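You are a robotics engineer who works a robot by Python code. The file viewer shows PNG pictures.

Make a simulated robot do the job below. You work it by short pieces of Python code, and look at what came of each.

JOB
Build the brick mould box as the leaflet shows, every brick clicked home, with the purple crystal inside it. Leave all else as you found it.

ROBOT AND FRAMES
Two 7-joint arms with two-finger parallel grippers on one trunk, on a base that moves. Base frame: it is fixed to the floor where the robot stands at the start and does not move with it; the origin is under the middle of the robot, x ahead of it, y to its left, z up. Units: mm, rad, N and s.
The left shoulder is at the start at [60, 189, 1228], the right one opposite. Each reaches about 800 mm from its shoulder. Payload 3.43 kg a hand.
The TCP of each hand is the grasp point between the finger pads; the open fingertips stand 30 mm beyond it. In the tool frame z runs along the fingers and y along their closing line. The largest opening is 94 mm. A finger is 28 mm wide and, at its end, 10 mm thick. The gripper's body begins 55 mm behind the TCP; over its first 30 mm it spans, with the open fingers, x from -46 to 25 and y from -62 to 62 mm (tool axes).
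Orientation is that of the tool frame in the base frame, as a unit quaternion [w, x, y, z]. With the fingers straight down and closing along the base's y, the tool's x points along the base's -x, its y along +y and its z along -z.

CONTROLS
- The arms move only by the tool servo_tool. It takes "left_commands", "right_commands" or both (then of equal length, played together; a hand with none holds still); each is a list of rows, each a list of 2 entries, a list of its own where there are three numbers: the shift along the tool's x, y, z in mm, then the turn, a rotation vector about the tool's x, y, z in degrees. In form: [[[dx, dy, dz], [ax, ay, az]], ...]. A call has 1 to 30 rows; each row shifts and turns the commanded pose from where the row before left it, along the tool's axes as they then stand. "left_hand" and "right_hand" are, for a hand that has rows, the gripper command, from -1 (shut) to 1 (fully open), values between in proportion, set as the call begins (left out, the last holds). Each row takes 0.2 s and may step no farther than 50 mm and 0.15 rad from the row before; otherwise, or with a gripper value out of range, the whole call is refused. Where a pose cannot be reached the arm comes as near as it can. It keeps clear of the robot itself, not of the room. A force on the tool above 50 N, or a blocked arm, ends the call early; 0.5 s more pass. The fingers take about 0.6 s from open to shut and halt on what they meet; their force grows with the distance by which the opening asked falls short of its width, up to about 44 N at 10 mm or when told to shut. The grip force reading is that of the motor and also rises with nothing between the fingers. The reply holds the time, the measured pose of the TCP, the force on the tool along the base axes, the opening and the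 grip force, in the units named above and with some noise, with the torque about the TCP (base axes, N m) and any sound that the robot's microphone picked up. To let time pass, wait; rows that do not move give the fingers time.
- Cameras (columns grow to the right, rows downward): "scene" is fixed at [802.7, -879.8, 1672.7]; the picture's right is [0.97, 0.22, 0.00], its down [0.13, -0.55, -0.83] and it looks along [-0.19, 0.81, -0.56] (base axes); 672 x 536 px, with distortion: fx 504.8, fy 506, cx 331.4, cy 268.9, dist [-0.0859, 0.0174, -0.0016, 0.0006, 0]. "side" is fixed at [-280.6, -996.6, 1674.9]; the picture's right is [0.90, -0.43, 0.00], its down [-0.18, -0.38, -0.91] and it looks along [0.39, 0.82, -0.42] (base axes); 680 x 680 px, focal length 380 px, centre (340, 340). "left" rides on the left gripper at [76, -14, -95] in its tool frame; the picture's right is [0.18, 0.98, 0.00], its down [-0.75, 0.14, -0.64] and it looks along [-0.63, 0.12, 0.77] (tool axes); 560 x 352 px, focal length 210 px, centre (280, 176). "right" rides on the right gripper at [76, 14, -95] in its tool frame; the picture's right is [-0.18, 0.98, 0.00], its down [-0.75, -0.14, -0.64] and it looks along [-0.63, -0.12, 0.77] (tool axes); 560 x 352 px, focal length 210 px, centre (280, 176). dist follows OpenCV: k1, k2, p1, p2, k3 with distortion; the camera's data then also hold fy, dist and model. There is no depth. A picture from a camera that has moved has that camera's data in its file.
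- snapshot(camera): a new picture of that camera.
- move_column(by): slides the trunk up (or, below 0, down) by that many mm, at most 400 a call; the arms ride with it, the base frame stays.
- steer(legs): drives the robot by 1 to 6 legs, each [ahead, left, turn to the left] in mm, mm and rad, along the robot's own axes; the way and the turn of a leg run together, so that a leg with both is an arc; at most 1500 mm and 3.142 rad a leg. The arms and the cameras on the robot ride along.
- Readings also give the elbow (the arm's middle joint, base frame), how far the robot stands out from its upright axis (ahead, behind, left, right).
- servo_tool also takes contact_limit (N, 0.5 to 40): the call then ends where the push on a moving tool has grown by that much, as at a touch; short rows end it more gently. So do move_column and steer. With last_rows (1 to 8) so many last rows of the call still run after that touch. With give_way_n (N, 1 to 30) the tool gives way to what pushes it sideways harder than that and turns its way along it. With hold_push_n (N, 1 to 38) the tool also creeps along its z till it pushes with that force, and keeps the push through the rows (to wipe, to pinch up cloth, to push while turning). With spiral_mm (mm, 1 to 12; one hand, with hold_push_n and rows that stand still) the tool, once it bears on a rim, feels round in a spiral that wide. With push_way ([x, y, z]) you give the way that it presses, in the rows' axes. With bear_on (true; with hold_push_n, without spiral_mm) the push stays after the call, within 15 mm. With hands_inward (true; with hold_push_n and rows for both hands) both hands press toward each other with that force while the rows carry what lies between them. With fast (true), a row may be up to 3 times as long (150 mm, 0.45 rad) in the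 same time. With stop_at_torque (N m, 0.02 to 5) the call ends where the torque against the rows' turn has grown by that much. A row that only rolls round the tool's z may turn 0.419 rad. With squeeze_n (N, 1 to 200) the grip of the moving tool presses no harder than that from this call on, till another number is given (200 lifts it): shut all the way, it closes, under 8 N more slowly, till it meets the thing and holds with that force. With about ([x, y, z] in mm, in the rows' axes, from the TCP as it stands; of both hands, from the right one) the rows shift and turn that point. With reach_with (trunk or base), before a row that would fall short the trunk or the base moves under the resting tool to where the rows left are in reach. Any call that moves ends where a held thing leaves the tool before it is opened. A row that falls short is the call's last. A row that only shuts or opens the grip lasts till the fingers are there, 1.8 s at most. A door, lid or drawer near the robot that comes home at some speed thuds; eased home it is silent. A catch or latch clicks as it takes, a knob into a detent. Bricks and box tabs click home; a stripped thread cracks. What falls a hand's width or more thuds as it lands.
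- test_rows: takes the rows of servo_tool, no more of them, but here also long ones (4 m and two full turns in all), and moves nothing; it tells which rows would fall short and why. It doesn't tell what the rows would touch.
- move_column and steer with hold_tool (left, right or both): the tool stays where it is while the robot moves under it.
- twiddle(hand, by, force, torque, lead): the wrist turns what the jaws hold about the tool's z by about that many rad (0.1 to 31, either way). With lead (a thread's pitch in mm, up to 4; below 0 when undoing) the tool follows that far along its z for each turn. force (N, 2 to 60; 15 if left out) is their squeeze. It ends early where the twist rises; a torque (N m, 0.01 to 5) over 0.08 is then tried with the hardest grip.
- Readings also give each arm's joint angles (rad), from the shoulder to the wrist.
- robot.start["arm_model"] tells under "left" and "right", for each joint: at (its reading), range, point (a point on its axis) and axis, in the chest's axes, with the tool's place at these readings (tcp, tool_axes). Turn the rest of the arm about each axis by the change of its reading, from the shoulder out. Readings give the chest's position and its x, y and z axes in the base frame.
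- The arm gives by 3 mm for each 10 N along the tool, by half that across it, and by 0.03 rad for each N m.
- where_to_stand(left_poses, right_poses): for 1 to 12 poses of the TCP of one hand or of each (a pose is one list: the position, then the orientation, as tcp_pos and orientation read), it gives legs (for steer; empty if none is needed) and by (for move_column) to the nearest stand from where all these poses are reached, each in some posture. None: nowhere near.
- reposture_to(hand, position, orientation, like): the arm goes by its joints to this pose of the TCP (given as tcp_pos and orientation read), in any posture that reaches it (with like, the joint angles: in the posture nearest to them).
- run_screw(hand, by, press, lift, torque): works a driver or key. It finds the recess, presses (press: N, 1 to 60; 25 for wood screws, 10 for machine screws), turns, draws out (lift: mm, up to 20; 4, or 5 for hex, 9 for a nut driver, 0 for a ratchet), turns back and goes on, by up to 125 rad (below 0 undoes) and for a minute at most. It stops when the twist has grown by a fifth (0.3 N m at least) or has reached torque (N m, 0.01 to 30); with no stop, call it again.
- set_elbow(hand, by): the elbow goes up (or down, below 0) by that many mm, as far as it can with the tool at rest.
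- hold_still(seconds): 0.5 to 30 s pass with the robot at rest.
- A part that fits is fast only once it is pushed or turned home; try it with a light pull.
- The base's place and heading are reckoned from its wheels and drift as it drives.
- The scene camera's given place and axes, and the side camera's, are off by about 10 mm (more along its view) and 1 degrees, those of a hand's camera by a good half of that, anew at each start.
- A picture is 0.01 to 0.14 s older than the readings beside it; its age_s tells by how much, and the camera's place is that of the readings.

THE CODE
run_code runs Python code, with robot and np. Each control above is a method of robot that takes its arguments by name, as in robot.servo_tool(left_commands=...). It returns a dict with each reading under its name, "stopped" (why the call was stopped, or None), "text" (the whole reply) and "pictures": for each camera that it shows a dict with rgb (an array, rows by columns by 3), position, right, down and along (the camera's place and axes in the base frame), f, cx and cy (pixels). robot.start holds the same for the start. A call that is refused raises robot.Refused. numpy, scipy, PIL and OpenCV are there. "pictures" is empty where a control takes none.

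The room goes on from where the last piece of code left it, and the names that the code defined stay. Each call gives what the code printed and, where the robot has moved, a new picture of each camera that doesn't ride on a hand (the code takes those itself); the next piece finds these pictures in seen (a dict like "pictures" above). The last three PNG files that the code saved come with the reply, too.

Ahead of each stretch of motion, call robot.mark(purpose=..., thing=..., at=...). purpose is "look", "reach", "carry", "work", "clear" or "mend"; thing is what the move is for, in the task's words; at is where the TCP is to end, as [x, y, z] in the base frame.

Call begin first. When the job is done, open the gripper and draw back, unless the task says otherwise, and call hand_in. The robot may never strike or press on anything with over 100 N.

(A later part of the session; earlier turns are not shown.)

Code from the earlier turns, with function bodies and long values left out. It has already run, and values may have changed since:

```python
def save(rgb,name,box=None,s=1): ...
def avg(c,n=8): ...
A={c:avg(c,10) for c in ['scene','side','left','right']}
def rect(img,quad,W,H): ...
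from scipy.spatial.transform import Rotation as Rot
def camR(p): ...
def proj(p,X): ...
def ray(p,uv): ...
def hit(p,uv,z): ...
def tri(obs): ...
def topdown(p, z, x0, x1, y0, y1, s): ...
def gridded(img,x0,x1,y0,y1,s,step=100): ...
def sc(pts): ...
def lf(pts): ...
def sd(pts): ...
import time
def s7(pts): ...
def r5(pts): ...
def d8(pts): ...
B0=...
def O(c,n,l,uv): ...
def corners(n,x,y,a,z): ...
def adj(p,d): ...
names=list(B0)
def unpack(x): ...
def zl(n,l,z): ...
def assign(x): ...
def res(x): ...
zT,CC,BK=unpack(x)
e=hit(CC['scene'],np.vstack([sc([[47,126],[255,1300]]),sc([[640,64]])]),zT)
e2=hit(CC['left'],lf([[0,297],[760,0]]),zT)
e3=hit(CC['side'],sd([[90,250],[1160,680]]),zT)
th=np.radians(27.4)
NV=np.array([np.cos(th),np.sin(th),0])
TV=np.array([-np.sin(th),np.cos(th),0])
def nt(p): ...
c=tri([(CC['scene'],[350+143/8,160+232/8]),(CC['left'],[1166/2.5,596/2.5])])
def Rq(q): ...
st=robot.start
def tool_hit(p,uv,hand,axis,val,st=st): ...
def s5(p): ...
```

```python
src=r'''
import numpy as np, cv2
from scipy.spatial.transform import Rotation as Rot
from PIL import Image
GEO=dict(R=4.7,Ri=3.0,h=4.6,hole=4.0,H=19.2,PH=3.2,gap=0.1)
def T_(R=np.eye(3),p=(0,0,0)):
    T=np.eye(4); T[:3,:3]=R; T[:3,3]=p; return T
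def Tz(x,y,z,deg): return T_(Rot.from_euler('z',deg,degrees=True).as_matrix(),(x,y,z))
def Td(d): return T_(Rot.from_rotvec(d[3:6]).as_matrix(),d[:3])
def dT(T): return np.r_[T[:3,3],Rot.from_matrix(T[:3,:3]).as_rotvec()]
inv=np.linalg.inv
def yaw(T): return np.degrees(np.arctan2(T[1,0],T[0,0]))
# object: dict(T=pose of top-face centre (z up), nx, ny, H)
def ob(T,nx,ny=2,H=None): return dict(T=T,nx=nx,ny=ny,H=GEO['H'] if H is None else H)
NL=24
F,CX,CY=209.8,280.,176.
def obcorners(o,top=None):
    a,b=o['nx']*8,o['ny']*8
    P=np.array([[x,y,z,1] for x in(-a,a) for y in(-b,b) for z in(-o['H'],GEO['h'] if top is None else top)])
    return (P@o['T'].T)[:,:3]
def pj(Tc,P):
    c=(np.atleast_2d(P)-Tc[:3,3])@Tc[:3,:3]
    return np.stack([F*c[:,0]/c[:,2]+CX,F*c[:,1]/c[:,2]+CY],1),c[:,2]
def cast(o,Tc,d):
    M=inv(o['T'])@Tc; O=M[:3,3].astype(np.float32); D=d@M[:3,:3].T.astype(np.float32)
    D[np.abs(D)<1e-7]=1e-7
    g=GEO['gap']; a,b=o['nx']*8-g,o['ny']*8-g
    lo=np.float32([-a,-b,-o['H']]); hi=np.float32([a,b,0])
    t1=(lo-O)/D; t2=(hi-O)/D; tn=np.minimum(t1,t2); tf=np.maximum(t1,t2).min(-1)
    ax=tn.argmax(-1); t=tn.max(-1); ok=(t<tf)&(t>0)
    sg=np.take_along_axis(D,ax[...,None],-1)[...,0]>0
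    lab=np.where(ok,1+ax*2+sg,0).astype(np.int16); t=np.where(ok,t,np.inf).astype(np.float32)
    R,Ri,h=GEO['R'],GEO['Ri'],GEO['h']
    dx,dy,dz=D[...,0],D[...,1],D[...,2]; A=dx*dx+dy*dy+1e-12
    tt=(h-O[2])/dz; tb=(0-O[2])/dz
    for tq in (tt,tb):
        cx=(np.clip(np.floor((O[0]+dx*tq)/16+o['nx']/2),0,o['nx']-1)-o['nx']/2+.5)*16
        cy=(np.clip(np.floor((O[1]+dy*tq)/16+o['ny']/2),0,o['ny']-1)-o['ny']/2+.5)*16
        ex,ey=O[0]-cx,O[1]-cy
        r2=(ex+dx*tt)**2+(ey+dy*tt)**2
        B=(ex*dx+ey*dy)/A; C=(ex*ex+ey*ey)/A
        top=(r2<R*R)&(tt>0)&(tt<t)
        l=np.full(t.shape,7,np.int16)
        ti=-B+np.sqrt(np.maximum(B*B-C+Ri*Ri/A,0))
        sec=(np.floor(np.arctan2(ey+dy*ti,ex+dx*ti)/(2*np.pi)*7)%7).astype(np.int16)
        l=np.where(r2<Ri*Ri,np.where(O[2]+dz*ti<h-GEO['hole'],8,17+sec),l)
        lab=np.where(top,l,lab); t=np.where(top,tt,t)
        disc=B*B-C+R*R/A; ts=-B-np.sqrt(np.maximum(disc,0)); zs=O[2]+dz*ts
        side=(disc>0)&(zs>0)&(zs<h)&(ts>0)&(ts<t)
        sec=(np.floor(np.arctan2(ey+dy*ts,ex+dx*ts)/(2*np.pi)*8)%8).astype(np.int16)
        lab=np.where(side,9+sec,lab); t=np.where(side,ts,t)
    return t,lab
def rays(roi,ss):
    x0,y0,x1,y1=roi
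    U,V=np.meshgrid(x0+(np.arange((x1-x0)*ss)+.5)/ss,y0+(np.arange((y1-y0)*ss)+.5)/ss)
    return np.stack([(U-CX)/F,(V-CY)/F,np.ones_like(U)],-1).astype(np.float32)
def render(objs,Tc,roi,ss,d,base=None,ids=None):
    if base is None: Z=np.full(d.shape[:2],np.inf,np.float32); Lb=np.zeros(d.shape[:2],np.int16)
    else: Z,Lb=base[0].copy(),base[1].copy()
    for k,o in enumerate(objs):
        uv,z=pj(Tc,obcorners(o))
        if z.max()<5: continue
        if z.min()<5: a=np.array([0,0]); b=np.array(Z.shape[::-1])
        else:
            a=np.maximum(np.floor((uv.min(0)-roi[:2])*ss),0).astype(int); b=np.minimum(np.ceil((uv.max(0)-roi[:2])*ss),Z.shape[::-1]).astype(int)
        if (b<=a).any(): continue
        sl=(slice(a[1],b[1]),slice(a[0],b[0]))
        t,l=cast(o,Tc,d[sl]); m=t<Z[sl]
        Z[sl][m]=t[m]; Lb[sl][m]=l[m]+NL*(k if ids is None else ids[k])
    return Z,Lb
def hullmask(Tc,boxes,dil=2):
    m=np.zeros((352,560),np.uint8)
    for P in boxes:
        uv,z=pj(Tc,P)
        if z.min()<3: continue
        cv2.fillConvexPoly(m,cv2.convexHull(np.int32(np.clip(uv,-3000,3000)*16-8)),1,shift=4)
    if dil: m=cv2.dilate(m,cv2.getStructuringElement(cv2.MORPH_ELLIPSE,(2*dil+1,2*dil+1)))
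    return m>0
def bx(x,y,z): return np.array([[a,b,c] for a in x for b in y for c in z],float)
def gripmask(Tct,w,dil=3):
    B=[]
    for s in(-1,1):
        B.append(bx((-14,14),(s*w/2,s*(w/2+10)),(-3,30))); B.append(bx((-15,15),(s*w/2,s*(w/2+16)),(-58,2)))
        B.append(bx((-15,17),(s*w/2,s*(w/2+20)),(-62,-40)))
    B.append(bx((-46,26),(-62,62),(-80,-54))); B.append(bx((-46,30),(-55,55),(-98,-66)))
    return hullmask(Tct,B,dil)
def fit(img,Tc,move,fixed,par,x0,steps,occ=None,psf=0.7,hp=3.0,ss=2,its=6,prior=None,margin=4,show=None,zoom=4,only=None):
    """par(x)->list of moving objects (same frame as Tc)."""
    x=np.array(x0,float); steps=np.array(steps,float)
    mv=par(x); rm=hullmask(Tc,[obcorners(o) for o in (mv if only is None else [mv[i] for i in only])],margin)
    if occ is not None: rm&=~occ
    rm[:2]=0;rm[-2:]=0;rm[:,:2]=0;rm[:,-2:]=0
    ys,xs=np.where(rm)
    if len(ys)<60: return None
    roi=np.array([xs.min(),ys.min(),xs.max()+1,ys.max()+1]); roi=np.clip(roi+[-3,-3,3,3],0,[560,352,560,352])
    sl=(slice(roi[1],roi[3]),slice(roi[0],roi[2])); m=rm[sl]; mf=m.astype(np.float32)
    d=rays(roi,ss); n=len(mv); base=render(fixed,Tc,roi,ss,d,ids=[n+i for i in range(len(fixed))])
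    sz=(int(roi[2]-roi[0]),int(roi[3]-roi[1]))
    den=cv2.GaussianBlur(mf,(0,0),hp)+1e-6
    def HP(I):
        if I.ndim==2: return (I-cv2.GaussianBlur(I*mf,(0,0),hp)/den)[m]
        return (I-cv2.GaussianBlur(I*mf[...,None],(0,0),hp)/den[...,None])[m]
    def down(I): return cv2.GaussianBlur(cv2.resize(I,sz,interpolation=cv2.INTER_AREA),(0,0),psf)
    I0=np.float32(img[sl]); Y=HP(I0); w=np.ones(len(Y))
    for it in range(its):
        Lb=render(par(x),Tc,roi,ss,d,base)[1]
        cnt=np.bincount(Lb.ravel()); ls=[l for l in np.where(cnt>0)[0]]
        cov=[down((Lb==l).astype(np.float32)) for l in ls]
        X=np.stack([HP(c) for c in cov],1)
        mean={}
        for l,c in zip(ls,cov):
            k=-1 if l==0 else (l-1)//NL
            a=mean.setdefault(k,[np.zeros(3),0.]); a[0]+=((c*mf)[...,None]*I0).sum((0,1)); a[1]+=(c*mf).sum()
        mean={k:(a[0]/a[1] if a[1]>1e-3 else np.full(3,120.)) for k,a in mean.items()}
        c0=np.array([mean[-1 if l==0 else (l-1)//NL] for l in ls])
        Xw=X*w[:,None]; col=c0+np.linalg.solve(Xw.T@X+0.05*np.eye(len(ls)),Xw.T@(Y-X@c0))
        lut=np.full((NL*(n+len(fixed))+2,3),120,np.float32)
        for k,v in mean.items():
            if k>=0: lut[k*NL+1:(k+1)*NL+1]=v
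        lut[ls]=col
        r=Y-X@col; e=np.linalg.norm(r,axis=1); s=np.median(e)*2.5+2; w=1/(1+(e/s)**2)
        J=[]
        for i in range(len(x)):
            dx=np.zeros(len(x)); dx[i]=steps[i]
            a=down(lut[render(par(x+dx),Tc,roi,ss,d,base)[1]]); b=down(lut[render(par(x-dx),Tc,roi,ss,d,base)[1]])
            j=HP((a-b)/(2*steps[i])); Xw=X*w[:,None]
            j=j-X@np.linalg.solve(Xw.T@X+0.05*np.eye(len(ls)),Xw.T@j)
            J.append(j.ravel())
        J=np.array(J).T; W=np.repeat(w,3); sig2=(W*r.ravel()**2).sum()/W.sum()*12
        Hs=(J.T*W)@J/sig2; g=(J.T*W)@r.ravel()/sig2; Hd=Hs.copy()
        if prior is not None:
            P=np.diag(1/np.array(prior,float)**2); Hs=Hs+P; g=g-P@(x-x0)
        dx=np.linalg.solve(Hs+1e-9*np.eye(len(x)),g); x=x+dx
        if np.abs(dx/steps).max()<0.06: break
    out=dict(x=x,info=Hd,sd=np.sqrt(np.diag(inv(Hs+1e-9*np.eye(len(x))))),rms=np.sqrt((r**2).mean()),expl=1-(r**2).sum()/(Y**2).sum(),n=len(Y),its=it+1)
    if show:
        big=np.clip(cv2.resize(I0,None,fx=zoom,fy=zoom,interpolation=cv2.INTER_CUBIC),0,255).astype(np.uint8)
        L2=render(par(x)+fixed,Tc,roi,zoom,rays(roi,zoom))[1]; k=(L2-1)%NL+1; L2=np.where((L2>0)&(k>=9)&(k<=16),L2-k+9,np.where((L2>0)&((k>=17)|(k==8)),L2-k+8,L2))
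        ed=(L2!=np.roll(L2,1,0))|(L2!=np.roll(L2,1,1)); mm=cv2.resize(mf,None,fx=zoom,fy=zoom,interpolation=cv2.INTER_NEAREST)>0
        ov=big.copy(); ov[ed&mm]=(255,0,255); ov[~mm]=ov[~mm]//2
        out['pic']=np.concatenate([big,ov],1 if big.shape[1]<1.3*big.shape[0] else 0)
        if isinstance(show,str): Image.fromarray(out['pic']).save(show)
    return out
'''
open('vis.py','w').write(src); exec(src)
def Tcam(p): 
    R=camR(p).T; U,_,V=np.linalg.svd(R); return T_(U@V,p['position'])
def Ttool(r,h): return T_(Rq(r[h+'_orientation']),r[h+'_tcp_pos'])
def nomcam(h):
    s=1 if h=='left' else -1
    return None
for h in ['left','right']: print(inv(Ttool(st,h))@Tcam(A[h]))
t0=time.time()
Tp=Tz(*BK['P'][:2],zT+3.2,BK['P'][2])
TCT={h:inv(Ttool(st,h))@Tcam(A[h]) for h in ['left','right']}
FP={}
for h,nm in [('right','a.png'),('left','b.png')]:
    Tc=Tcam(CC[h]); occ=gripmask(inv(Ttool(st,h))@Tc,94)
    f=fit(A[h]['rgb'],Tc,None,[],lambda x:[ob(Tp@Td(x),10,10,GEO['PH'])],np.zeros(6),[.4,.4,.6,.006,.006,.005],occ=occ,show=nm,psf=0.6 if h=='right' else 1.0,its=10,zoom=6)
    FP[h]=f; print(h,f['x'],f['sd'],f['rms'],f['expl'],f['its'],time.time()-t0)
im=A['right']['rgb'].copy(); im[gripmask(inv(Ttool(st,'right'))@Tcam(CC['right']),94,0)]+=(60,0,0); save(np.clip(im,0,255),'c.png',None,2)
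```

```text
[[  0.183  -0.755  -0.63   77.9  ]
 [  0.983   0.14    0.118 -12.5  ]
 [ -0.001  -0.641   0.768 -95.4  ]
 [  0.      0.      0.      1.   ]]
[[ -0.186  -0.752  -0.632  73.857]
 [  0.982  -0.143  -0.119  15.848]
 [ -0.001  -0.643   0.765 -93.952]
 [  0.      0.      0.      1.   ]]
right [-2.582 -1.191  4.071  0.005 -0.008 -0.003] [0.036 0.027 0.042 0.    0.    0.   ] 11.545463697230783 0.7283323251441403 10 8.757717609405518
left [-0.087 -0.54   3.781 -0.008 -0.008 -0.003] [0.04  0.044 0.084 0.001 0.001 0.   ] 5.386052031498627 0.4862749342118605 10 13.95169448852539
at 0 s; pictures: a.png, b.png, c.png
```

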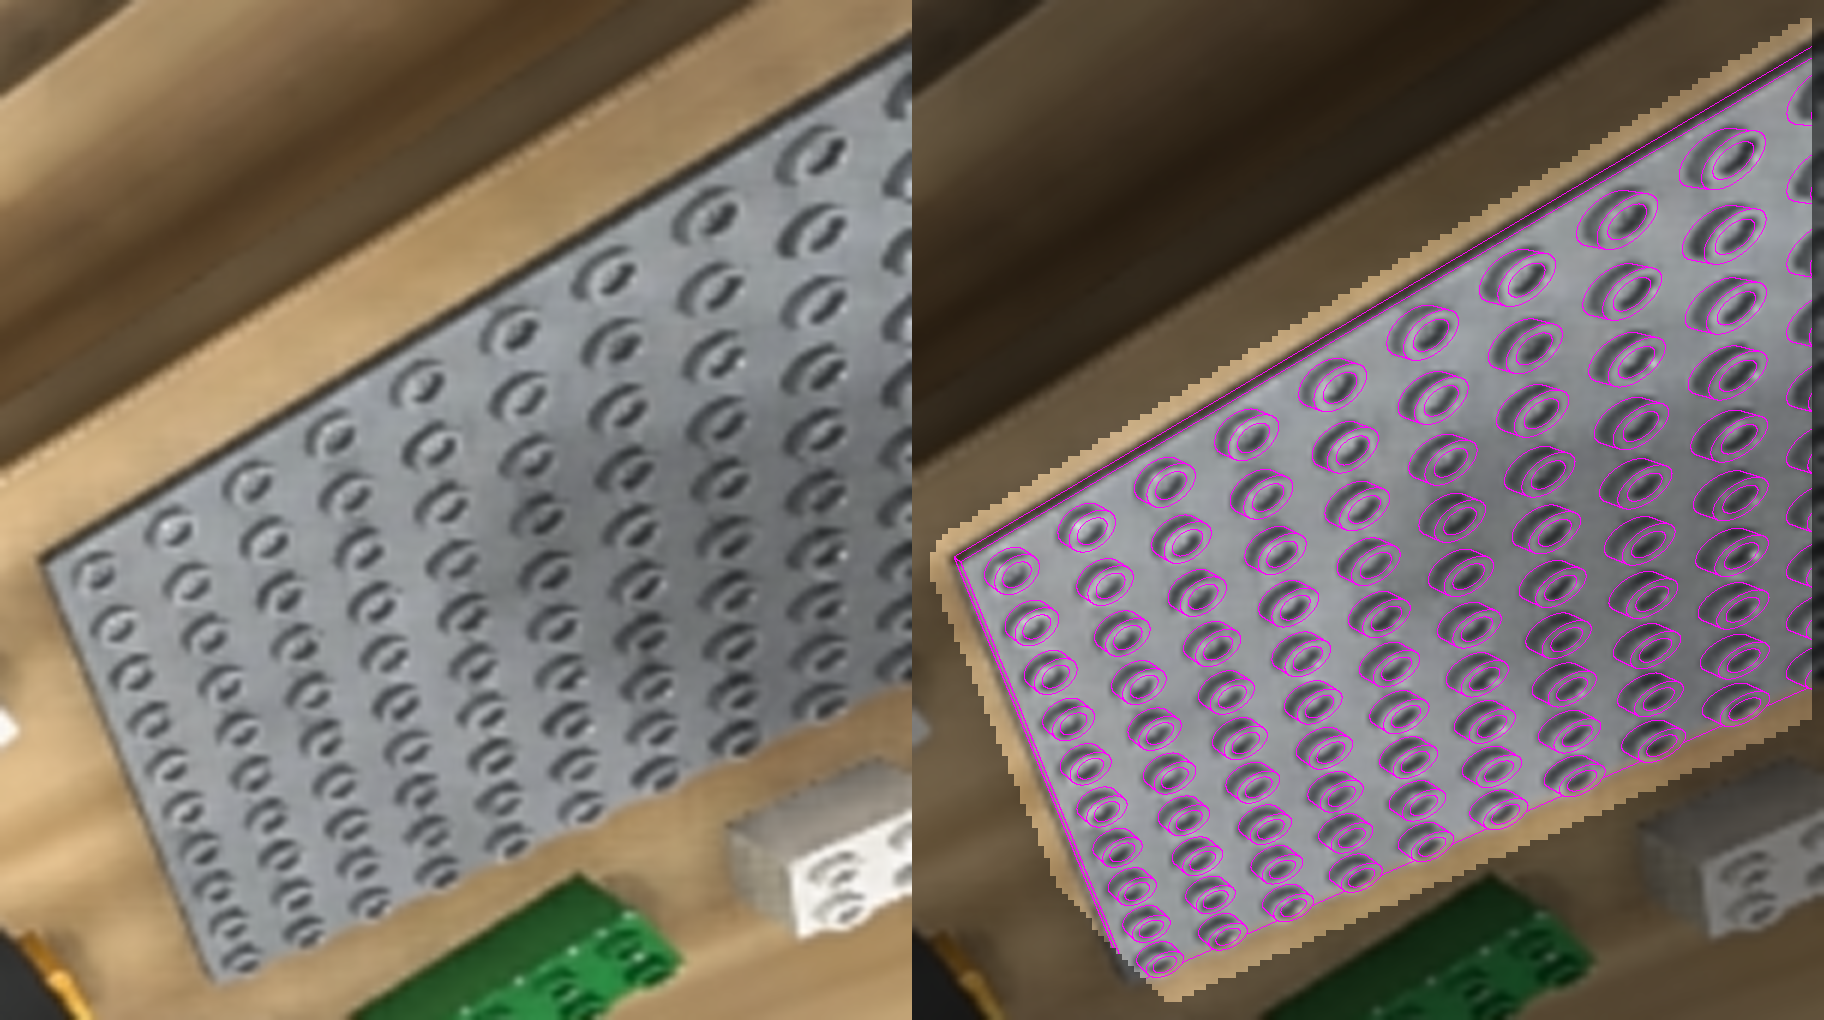

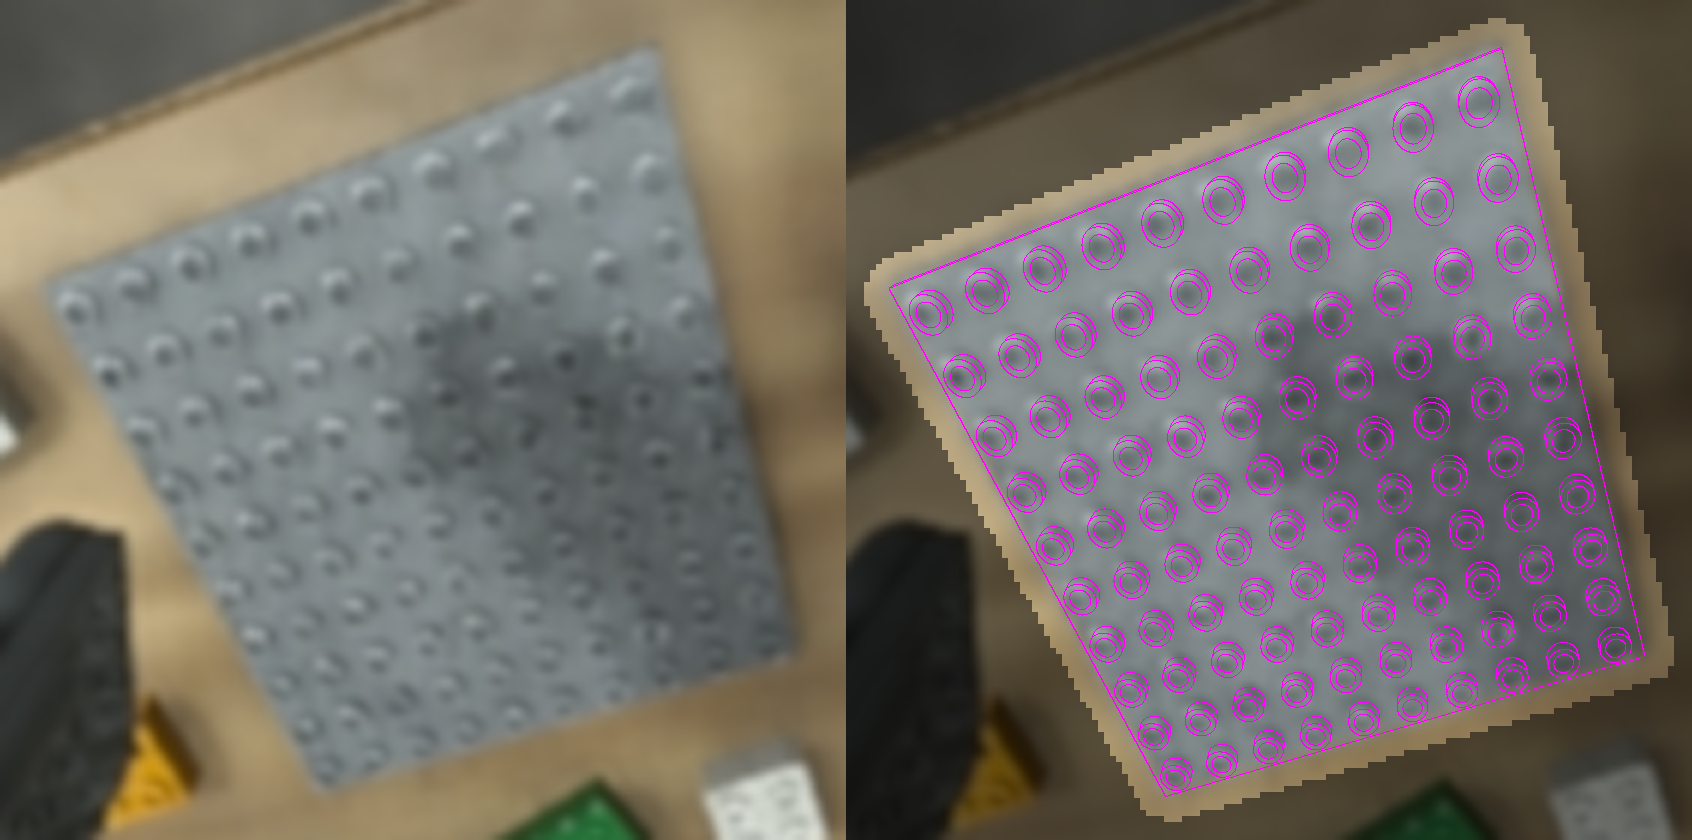

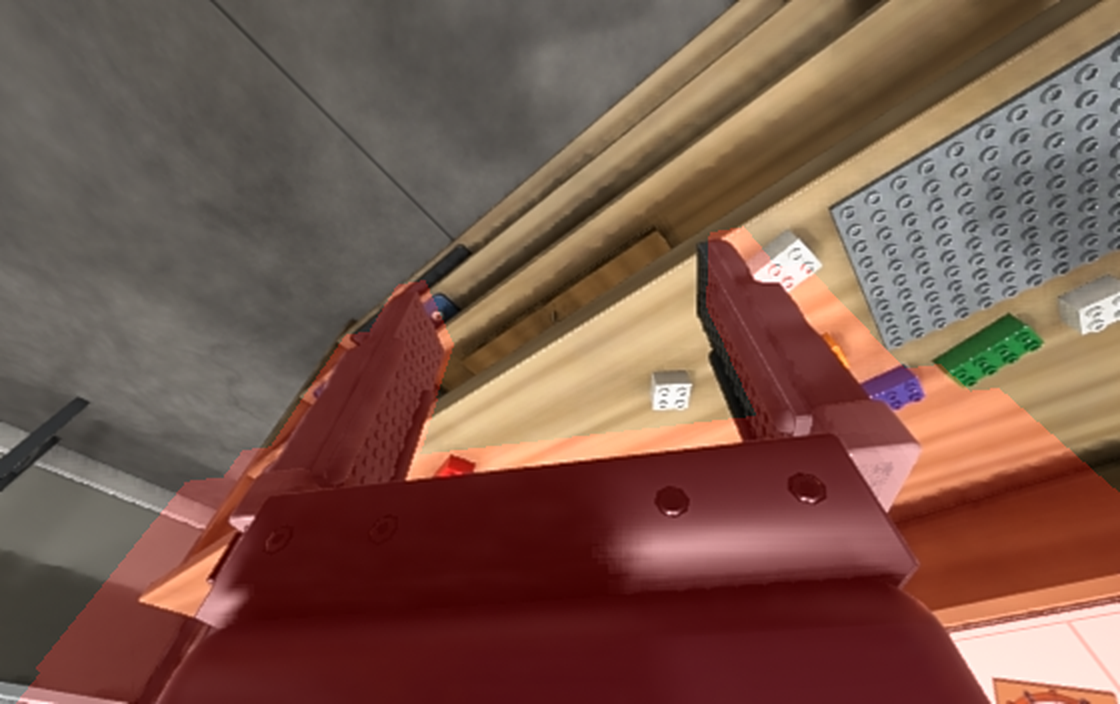

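```python
src=src.replace("Lb=render(par(x),Tc,roi,ss,d,base)[1]\n        cnt","mv=par(x); Zb,Lb=render(mv,Tc,roi,ss,d,base)\n        cnt")
old=src[src.index("        J=[]\n"):src.index("        J=np.array(J).T")]
new='''        J=[]; Im=lut[Lb]
        gx=cv2.Sobel(Im,cv2.CV_32F,1,0,ksize=3)*(ss/8); gy=cv2.Sobel(Im,cv2.CV_32F,0,1,ksize=3)*(ss/8)
        Zf=np.minimum(Zb,1e4); Zm=Zf.copy(); K=np.where(Lb>0,(Lb-1)//NL,-1); Km=K.copy()
        for a in(-1,0,1):
            for b in(-1,0,1):
                z2=np.roll(Zf,(a,b),(0,1)); k2=np.roll(K,(a,b),(0,1)); q=z2<Zm-2.0
                Zm=np.where(q,z2,Zm); Km=np.where(q,k2,Km)
        Pc=d*Zm[...,None]; Xw=X*w[:,None]; G=inv(Xw.T@X+0.05*np.eye(len(ls)))
        sel=[Km==k for k in range(n)]; Ps=[Pc[q] for q in sel]
        for i in range(len(x)):
            dx=np.zeros(len(x)); dx[i]=steps[i]*0.01; m2=par(x+dx)
            fu=np.zeros(Zb.shape,np.float32); fv=fu.copy()
            for k in range(n):
                M=(inv(Tc)@m2[k]['T']@inv(mv[k]['T'])@Tc-np.eye(4))/dx[i]
                P=Ps[k]; V=P@M[:3,:3].T+M[:3,3]
                fu[sel[k]]=F*(V[:,0]-V[:,2]*P[:,0]/P[:,2])/P[:,2]; fv[sel[k]]=F*(V[:,1]-V[:,2]*P[:,1]/P[:,2])/P[:,2]
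            j=HP(down(-(gx*fu[...,None]+gy*fv[...,None])))
            J.append((j-X@(G@(Xw.T@j))).ravel())
'''
src=src.replace(old,new)
open('vis.py','w').write(src); exec(src)
t0=time.time()
h='right'; Tc=Tcam(CC[h]); occ=gripmask(inv(Ttool(st,h))@Tc,94)
ST6=[.4,.4,.6,.006,.006,.005]
def tryg(x0,psf=0.6,its=5,**kw):
    g=dict(GEO); GEO.update(kw)
    f=fit(A[h]['rgb'],Tc,None,[],lambda x:[ob(Tp@Td(x),10,10,GEO['PH'])],x0,ST6,occ=occ,psf=psf,its=its,ss=3)
    GEO.update(g); return f
f=tryg(FP['right']['x'],its=15); print(f['x'],f['expl'],f['its'],time.time()-t0); xx=f['x']
for kw in [dict(psf=.4),dict(psf=.8),dict(R=4.4),dict(R=5.0),dict(Ri=2.6),dict(Ri=3.4),dict(h=4.0),dict(h=5.2),dict(PH=2.4),dict(PH=4.2),dict(PH=5),dict(hole=2.)]:
    f=tryg(xx,**kw); print(kw,f['x'],round(f['expl'],4),f['its'])
print(time.time()-t0)
```

```text
[-5.697 -3.21   7.418  0.002  0.004 -0.002] 0.8346197592428768 5 1.6182022094726562
{'psf': 0.4} [-5.501 -3.132  7.251  0.003  0.005 -0.002] 0.8198 4
{'psf': 0.8} [-5.875 -3.276  7.597  0.002  0.004 -0.002] 0.7931 3
{'R': 4.4} [-5.682 -3.204  7.286  0.002  0.004 -0.002] 0.8412 2
{'R': 5.0} [-5.842 -3.262  7.677  0.001  0.004 -0.002] 0.8016 2
{'Ri': 2.6} [-5.845 -3.327  7.642  0.002  0.005 -0.002] 0.817 3
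{'Ri': 3.4} [-5.727 -3.202  7.369  0.002  0.004 -0.002] 0.8189 2
{'h': 4.0} [-6.143 -3.45   8.23   0.001  0.004 -0.002] 0.8282 3
{'h': 5.2} [-5.295 -2.999  6.595  0.003  0.004 -0.002] 0.8128 4
{'PH': 2.4} [-5.892 -3.314  7.594  0.002  0.004 -0.002] 0.8114 4
{'PH': 4.2} [-5.427 -3.07   7.185  0.003  0.005 -0.002] 0.8516 3
{'PH': 5} [-5.106 -2.902  6.904  0.003  0.005 -0.001] 0.8539 3
{'hole': 2.0} [-5.603 -3.147  7.185  0.002  0.005 -0.002] 0.8096 3
11.278039932250977
at 0 s; pictures: none, as the robot has not moved
```

```python
GEO.update(R=4.55,h=4.4,PH=4.8)
rs=[robot.snapshot(camera='left') for i in range(6)]
print(rs[0].keys()); print(rs[0]['text'])
for r in rs: print(r.get('left_tcp_pos'),r.get('left_orientation'),r['pictures']['left']['position'],r['pictures']['left']['along'],r['clock'] if 'clock' in r else None)
def Rdown(deg):  # deg = heading of the tool's -x (the way the hand camera looks)
    a=np.radians(deg); return np.array([[-np.cos(a),-np.sin(a),0],[-np.sin(a),np.cos(a),0],[0,0,-1.]])
def quat(R): q=Rot.from_matrix(R).as_quat(); return [q[3],q[0],q[1],q[2]]
def pose(x,y,z,deg): return [float(v) for v in [x,y,z]+quat(Rdown(deg))]
print(robot.where_to_stand(right_poses=[pose(826,-75,895,-35),pose(754,-401,895,-81),pose(451,131,900,27)],left_poses=[pose(472,462,895,-61),pose(450,225,900,-62)]))
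print(robot.where_to_stand(right_poses=[pose(826,-75,895,-35),pose(925,-509,895,-14),pose(451,131,900,27)],left_poses=[pose(714,147,895,0)]))
```

```text
dict_keys(['stopped', 'text', 'taken', 'pictures'])
taken
None None [ 290.6  177.8 1205.7] [ 0.63   0.118 -0.768] None
None None [ 290.6  177.8 1205.7] [ 0.63   0.118 -0.768] None
None None [ 290.6  177.8 1205.7] [ 0.63   0.118 -0.768] None
None None [ 290.6  177.8 1205.7] [ 0.63   0.118 -0.768] None
None None [ 290.6  177.8 1205.7] [ 0.63   0.118 -0.768] None
None None [ 290.6  177.8 1205.7] [ 0.63   0.118 -0.768] None
{'stopped': None, 'text': 'legs: [[150.0, -75.0, 0.0], [0.0, 0.0, 0.524]]\nby: -100.0', 'legs': [[150.0, -75.0, 0.0], [0.0, 0.0, 0.524]], 'by': -100.0, 'pictures': {}}
{'stopped': None, 'text': 'legs: None\nby: None', 'legs': None, 'by': None, 'pictures': {}}
at 0 s; pictures: scene, side
```

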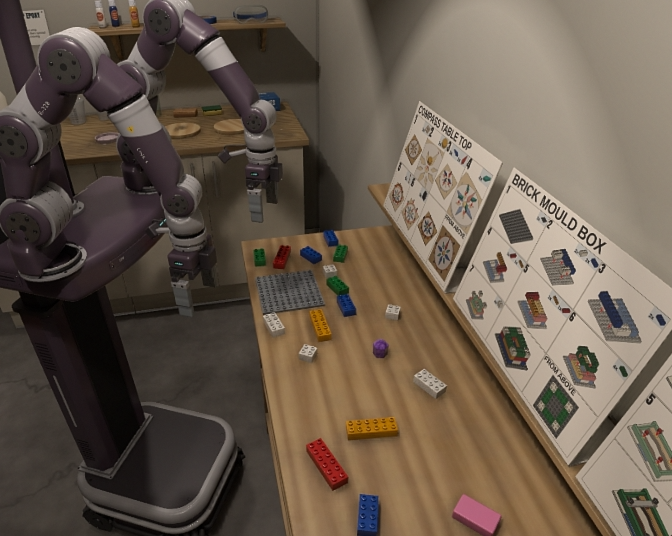

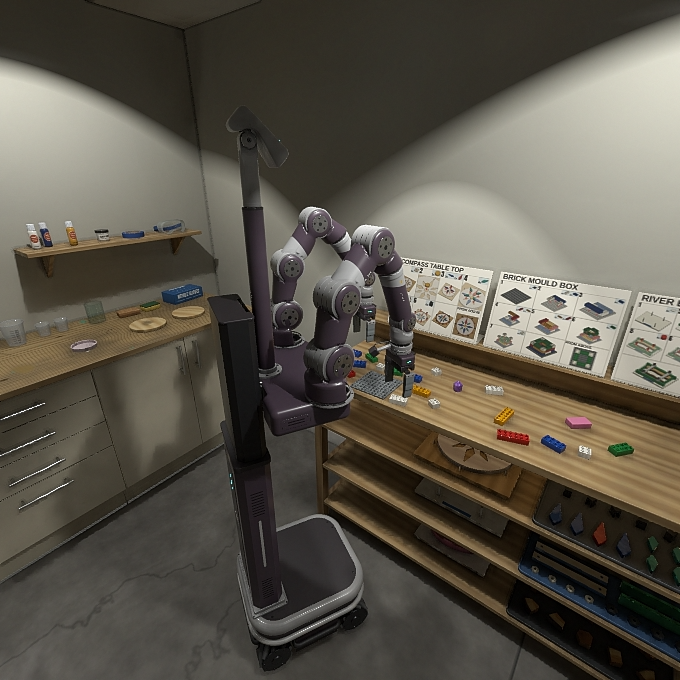

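```python
TB=Tz(0,0,0,27.4)   # bench frame (n,t,z) in the base frame
def Tb(n,t,z,psi): return TB@T_(Rdown(psi),(n,t,z))
def row(Ta,Tb_):
    D=inv(Ta)@Tb_; return [[float(v) for v in D[:3,3]],[float(v) for v in np.degrees(Rot.from_matrix(D[:3,:3]).as_rotvec())]]
def test_from(stand,h,poses):
    Ts=TB@Tz(stand[0],stand[1],0,0); cur=Ttool(st,h); rows=[]
    for p in poses:
        T=inv(Ts)@Tb(*p); rows.append(row(cur,T)); cur=T
    print(h,stand,robot.test_rows(**{h+'_commands':rows})['text'])
test_from((95,-230),'right',[(660,-447,950,-62),(698,-447,915,-62),(698,-447,890,-62),(600,-400,970,-62),(461,-91,950,0),(461,-91,893,0),(485,-704,950,-109),(485,-704,890,-109),(413,-60,950,-90),(413,-60,893,-90),(480,-91,960,0)])
test_from((95,-230),'left',[(631,193,950,-88),(631,193,890,-88),(509,-10,950,-90),(402,-181,950,-76),(402,-181,890,-76),(413,-30,890,-90),(402,129,890,-93),(641,100,950,-116),(641,100,890,-116)])
test_from((95,-345),'right',[(587,-878,950,-41),(587,-878,890,-41),(461,-91,980,0),(461,-91,930,0),(413,-91,980,0)])
test_from((95,-345),'left',[(670,-197,950,-30),(701,-197,910,-30),(701,-197,895,-30)])
```

```text
right (95, -230) right hand would fall short: row 5, 6, 7, 9, 10, 11 (row 5: the arm would meet the other arm; short by 54.0 mm and 0.175 rad; no clear posture reaches the last pose from here; it does with the base 100.0 mm ahead and 0.0 to the left; it does with the tool turned by [0.0, 0.524, 0.0] rad about the base axes; with reach_with the robot looks for a place from which the rows are in reach)
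left (95, -230) every row is in reach
right (95, -345) right hand would fall short: row 3, 4, 5 (row 3: the arm would meet the other arm; short by 164.0 mm and 0.14 rad; the last pose is in reach with the trunk moved by 150.0 mm; with reach_with the robot looks for a place from which the rows are in reach)
left (95, -345) every row is in reach
at 0 s; pictures: scene, side
```

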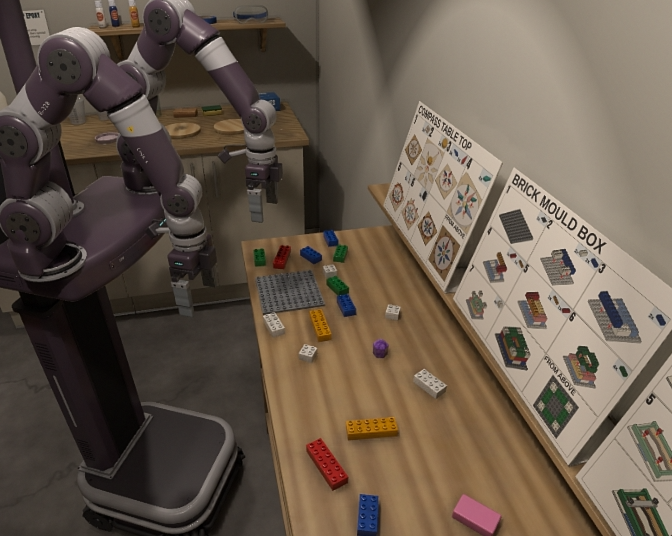

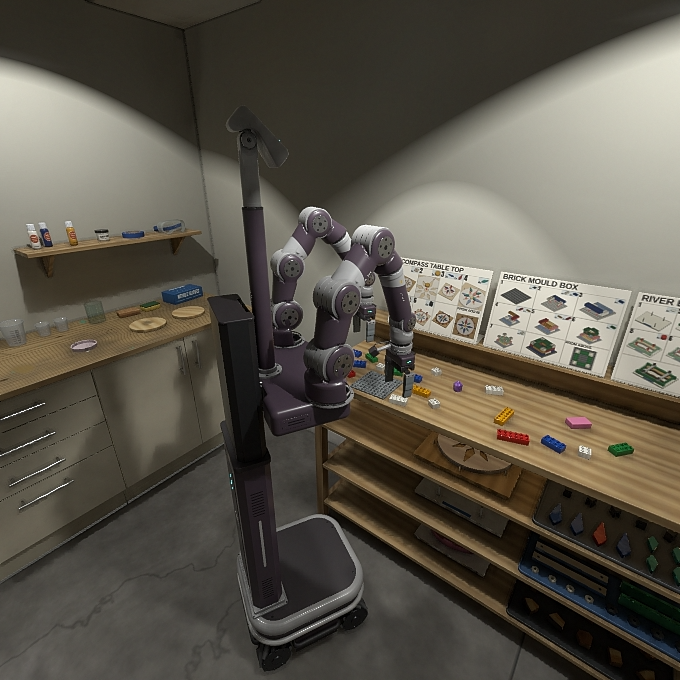

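```python
def test_from2(stand,rp,lp):
    Ts=TB@Tz(stand[0],stand[1],0,0); R={}
    for h,poses in (('right',rp),('left',lp)):
        cur=Ttool(st,h); rows=[]
        for p in poses:
            T=inv(Ts)@Tb(*p); rows.append(row(cur,T)); cur=T
        R[h]=rows
    n=max(map(len,R.values()))
    for h in R: R[h]+=[[[0,0,0],[0,0,0]]]*(n-len(R[h]))
    print(stand,robot.test_rows(left_commands=R['left'],right_commands=R['right'])['text'])
test_from2((95,-230),[(660,-447,950,-62),(698,-447,915,-62),(698,-447,890,-62),(600,-400,970,-62),(461,-91,950,0),(461,-91,893,0),(485,-704,950,-109),(485,-704,890,-109),(413,-60,950,-90),(413,-60,893,-90),(480,-91,960,0)],[(480,170,980,-90)])
test_from2((95,-345),[(587,-878,950,-41),(587,-878,890,-41),(461,-91,980,0),(461,-91,930,0),(413,-91,980,0)],[(480,170,980,-90)])
```

```text
(95, -230) every row is in reach
(95, -345) every row is in reach
at 0 s; pictures: scene, side
```

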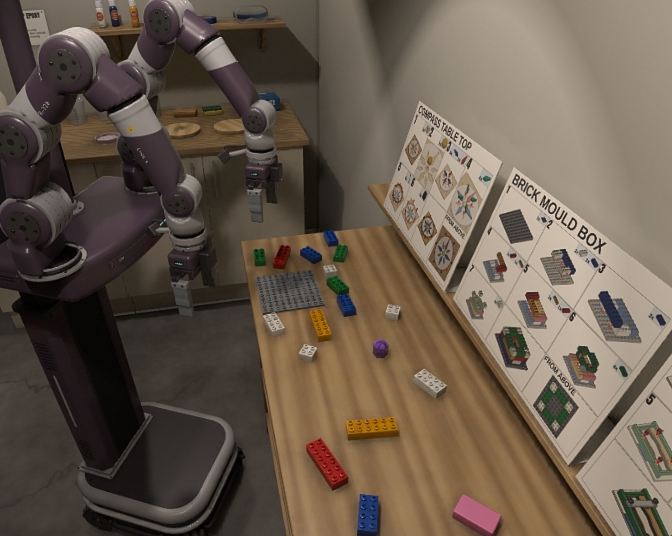

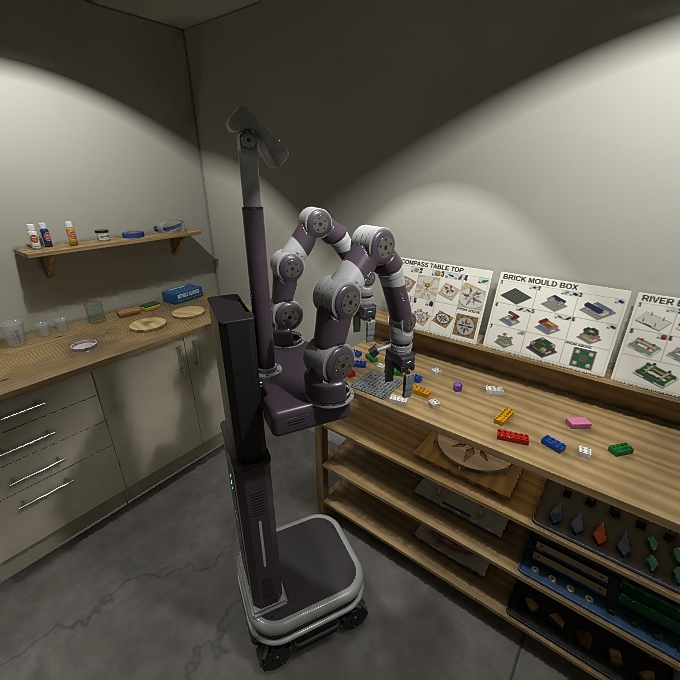

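```python
D=95*NV+(-230)*TV; a=th+0.003
V=np.array([[np.sin(a)/a,-(1-np.cos(a))/a],[(1-np.cos(a))/a,np.sin(a)/a]])
leg=np.linalg.solve(V,D[:2]-[0.1,-0.7]); print(D,leg)
robot.mark(purpose='reach',thing='the bricks and the baseplate',at=[float(v) for v in (TB@Tz(95,-230,0,0)@[368,190,1110,1])[:3]])
R_=robot.steer(legs=[[float(leg[0]),float(leg[1]),float(a)]])
print(R_['text'])
```

```text
[ 190.188 -160.479    0.   ] [ 147.962 -202.42 ]
clock: 2.2
left_tcp_pos: [426.0, 182.4, 1111.2]
left_orientation: [-0.002, -0.236, 0.972, 0.0]
left_wrist_force: [-0.1, -0.6, -0.2]
left_ft_torque: [-0.01, 0.03, 0.03]
left_width: 94.0
left_grip_force: 0.1
left_joint angles: [0.007, 0.124, 0.318, 2.068, 0.0, 0.634, -0.007]
left_elbow: [257.4, 94.4, 1514.8]
right_tcp_pos: [533.2, -106.8, 1056.3]
right_orientation: [-0.002, -0.236, 0.972, -0.001]
right_wrist_force: [0.2, 0.3, 0.4]
right_ft_torque: [-0.05, 0.01, 0.04]
right_width: 93.9
right_grip_force: 0.0
right_joint angles: [-0.269, 0.169, 0.415, 2.157, 0.0, 0.4, 0.269]
right_elbow: [429.7, -198.3, 1497.6]
trunk travel left (down, up): [-800.0, 190.0]
robot x, y, heading: [187.9, -153.6, 0.479]
stands out: [415.0, 247.0, 261.0, 270.0]
chest position: [189.0, -155.0, 1228.6]
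chest axes: [[0.8885, 0.4588, -0.0018], [-0.4588, 0.8886, 0.0005], [0.0018, 0.0004, 1.0]]
at 2 s; pictures: scene, side
```

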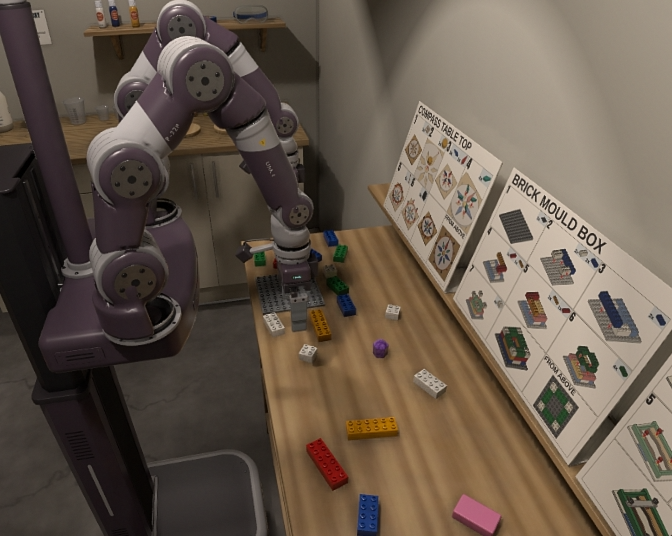

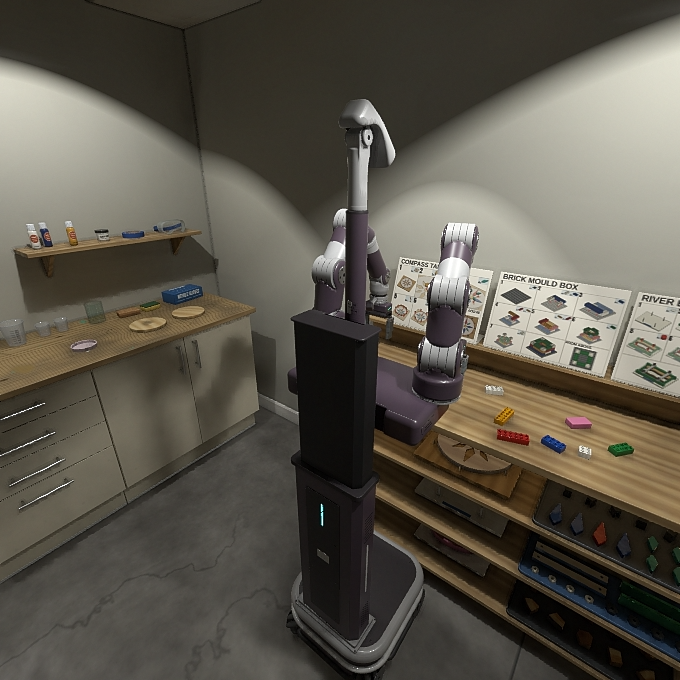

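```python
AM=robot.start['arm_model']
def FK(r,h,chest=True):
    m=AM[h]; T=T_(np.array(m['tool_axes']).T,m['tcp'])
    U,_,V=np.linalg.svd(T[:3,:3]); T[:3,:3]=U@V
    dq=np.array(r[h+'_joint angles'])-m['at']
    for i in range(6,-1,-1):
        ax=np.array(m['axis'][i]); R=Rot.from_rotvec(ax/np.linalg.norm(ax)*dq[i]).as_matrix(); p=np.array(m['point'][i])
        T=T_(R,p-R@p)@T
    if not chest: return T
    U,_,V=np.linalg.svd(np.array(r['chest axes']).T)
    return T_(U@V,r['chest position'])@T
A1={c:avg(c,6) for c in ['left','right']}
st1=R_
for r,Aa in ((st,A),(st1,A1)):
    for h in ['left','right']:
        print(h,'cam in tcp',dT(inv(Ttool(r,h))@Tcam(Aa[h])),'\n   cam in FK',dT(inv(FK(r,h))@Tcam(Aa[h])),'\n   tcp in FK',dT(inv(FK(r,h))@Ttool(r,h)))
print(st1['left_tcp_pos'],st1['left_joint angles'],st1['left_orientation'],A1['left']['position'],repr(A1['left']['along'][0]))
save(A1['left']['rgb'],'a.png',None,2); save(A1['right']['rgb'],'b.png',None,2)
```

```text
left cam in tcp [ 77.9   -12.5   -95.4    -0.58   -0.48    1.327] 
   cam in FK [ 73.66  -13.67  -94.184  -0.581  -0.481   1.326] 
   tcp in FK [-4.357 -1.166  1.12  -0.    -0.001 -0.   ]
right cam in tcp [ 73.857  15.848 -93.952  -0.508  -0.611   1.678] 
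   cam in FK [ 71.776  16.073 -93.47   -0.508  -0.609   1.677] 
   tcp in FK [-2.065  0.405  0.525 -0.     0.    -0.002]
left cam in tcp [ 76.476 -12.851 -94.716  -0.579  -0.482   1.326] 
   cam in FK [ 75.704 -12.55  -93.734  -0.578  -0.481   1.326] 
   tcp in FK [-0.684  0.31   1.052 -0.     0.001  0.   ]
right cam in tcp [ 74.539  15.877 -93.892  -0.509  -0.608   1.676] 
   cam in FK [ 75.304  15.371 -92.564  -0.504  -0.607   1.676] 
   tcp in FK [ 1.154 -0.702  1.603  0.002  0.004  0.   ]
[426.0, 182.4, 1111.2] [0.007, 0.124, 0.318, 2.068, 0.0, 0.634, -0.007] [-0.002, -0.236, 0.972, 0.0] [ 364.3  136.  1206.2] np.float64(0.5037)
at 2 s; pictures: a.png, b.png
```

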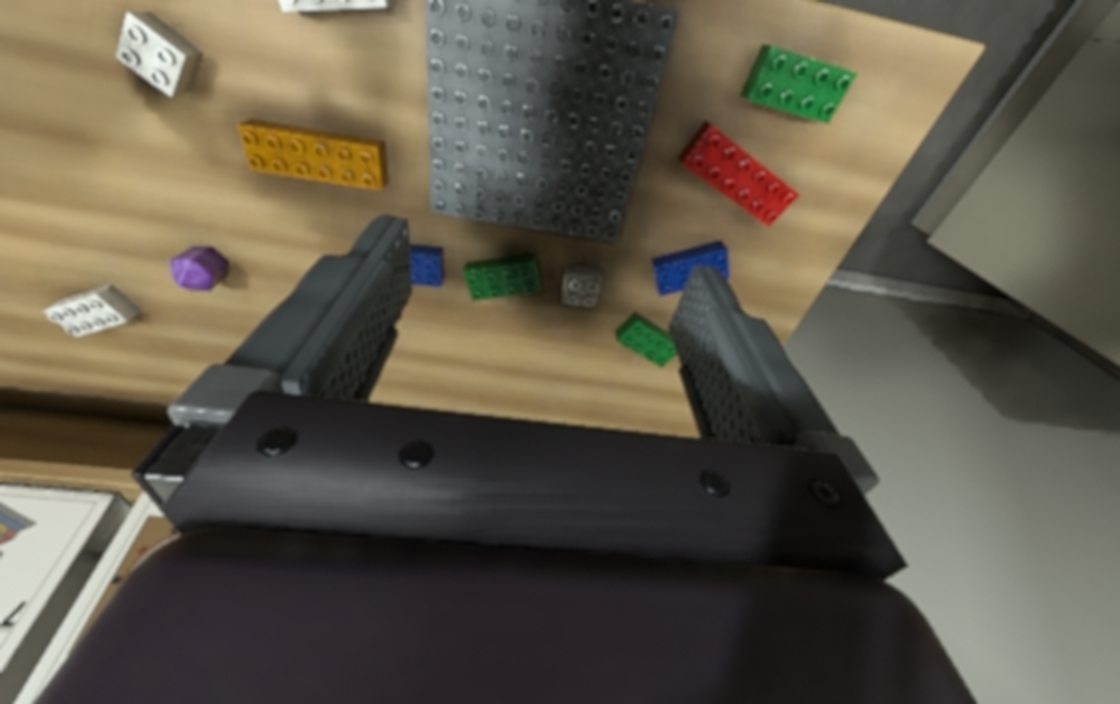

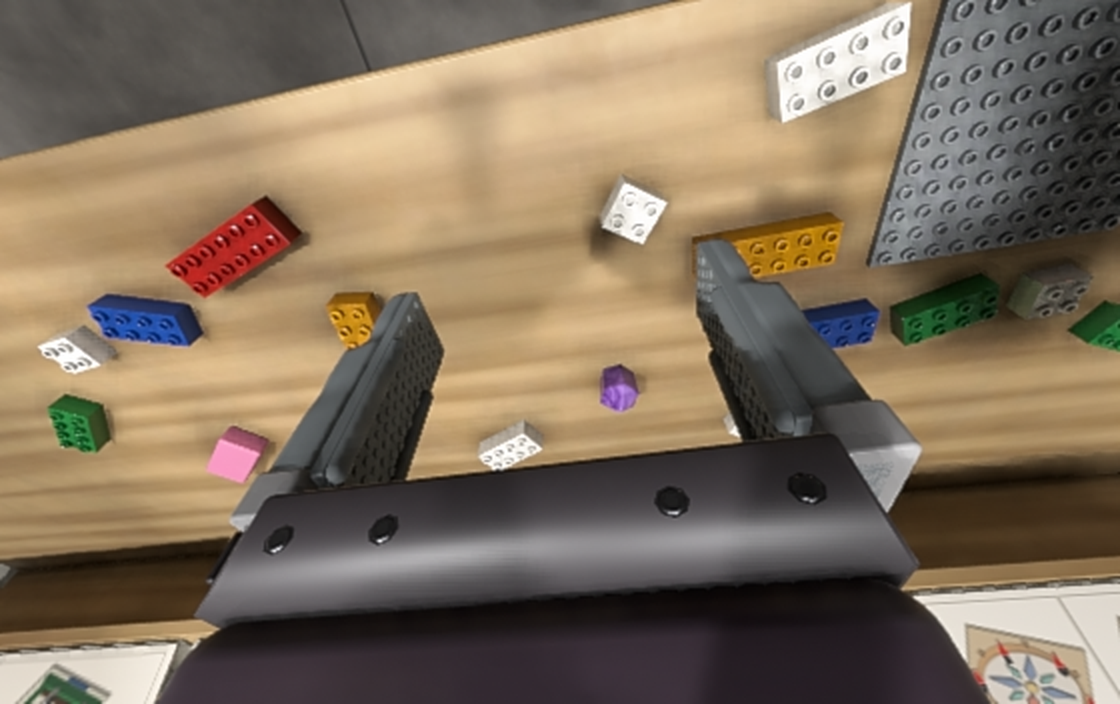

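```python
for Aa in (A,A1): print(dT(inv(Tcam(Aa['left']))@Tcam(Aa['right'])))
for r in (st,st1): print(dT(inv(FK(r,'left',False))@FK(r,'right',False)))
PSF={'left':0.95,'right':0.55}
LEN={n:B0[n][0] for n in B0}
WORLD={n:Tz(BK[n][0],BK[n][1],zT+(GEO['PH'] if n=='P' else 19.2),BK[n][2]) for n in names}
def mk(n,T): return ob(T,10,10,GEO['PH']) if n=='P' else ob(T,LEN[n],2)
X0={h:inv(Ttool(st1,h))@Tcam(A1[h]) for h in ['left','right']}
def fitscene(img,Tc,h,W,ns,w=94,show=None,X=None,coarse=True,zoom=3,extra=[]):
    occ=gripmask(X if X is not None else X0[h],w,4); x=np.zeros(6)
    par=lambda x:[mk(n,Tc@Td(x)@inv(Tc)@W[n]) for n in ns]
    if coarse:
        im=cv2.GaussianBlur(np.float32(img),(0,0),3.0)
        x=fit(im,Tc,None,extra,par,x,ST6,occ=occ,psf=3.1,hp=12,ss=1,its=12,margin=10)['x']
    f=fit(img,Tc,None,extra,par,x,ST6,occ=occ,psf=PSF[h],its=8,show=show,zoom=zoom)
    f['Tc']=Tc@inv(Td(f['x'])); return f
t0=time.time()
for h,nm in (('left','a.png'),('right','b.png')):
    f=fitscene(A1[h]['rgb'],Tcam(A1[h]),h,WORLD,names,show=nm,zoom=2); print(h,f['x'],f['expl'],time.time()-t0); FP[h+'1']=f
```

```text
[-264.8   -100.125  -11.577   -0.002   -0.237    0.284]
[-266.072 -101.398  -11.987   -0.002   -0.236    0.284]
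[  36.131 -305.472   54.944    0.       0.      -0.   ]
[  35.428 -305.175   54.25    -0.      -0.003   -0.   ]
left [-2.414 -5.585 -1.957 -0.004 -0.005 -0.005] 0.6909380973632953 40.80410122871399
right [ 0.88   1.45  -1.239 -0.008  0.005  0.008] 0.6273384811615494 102.78278708457947
at 2 s; pictures: a.png, b.png
```

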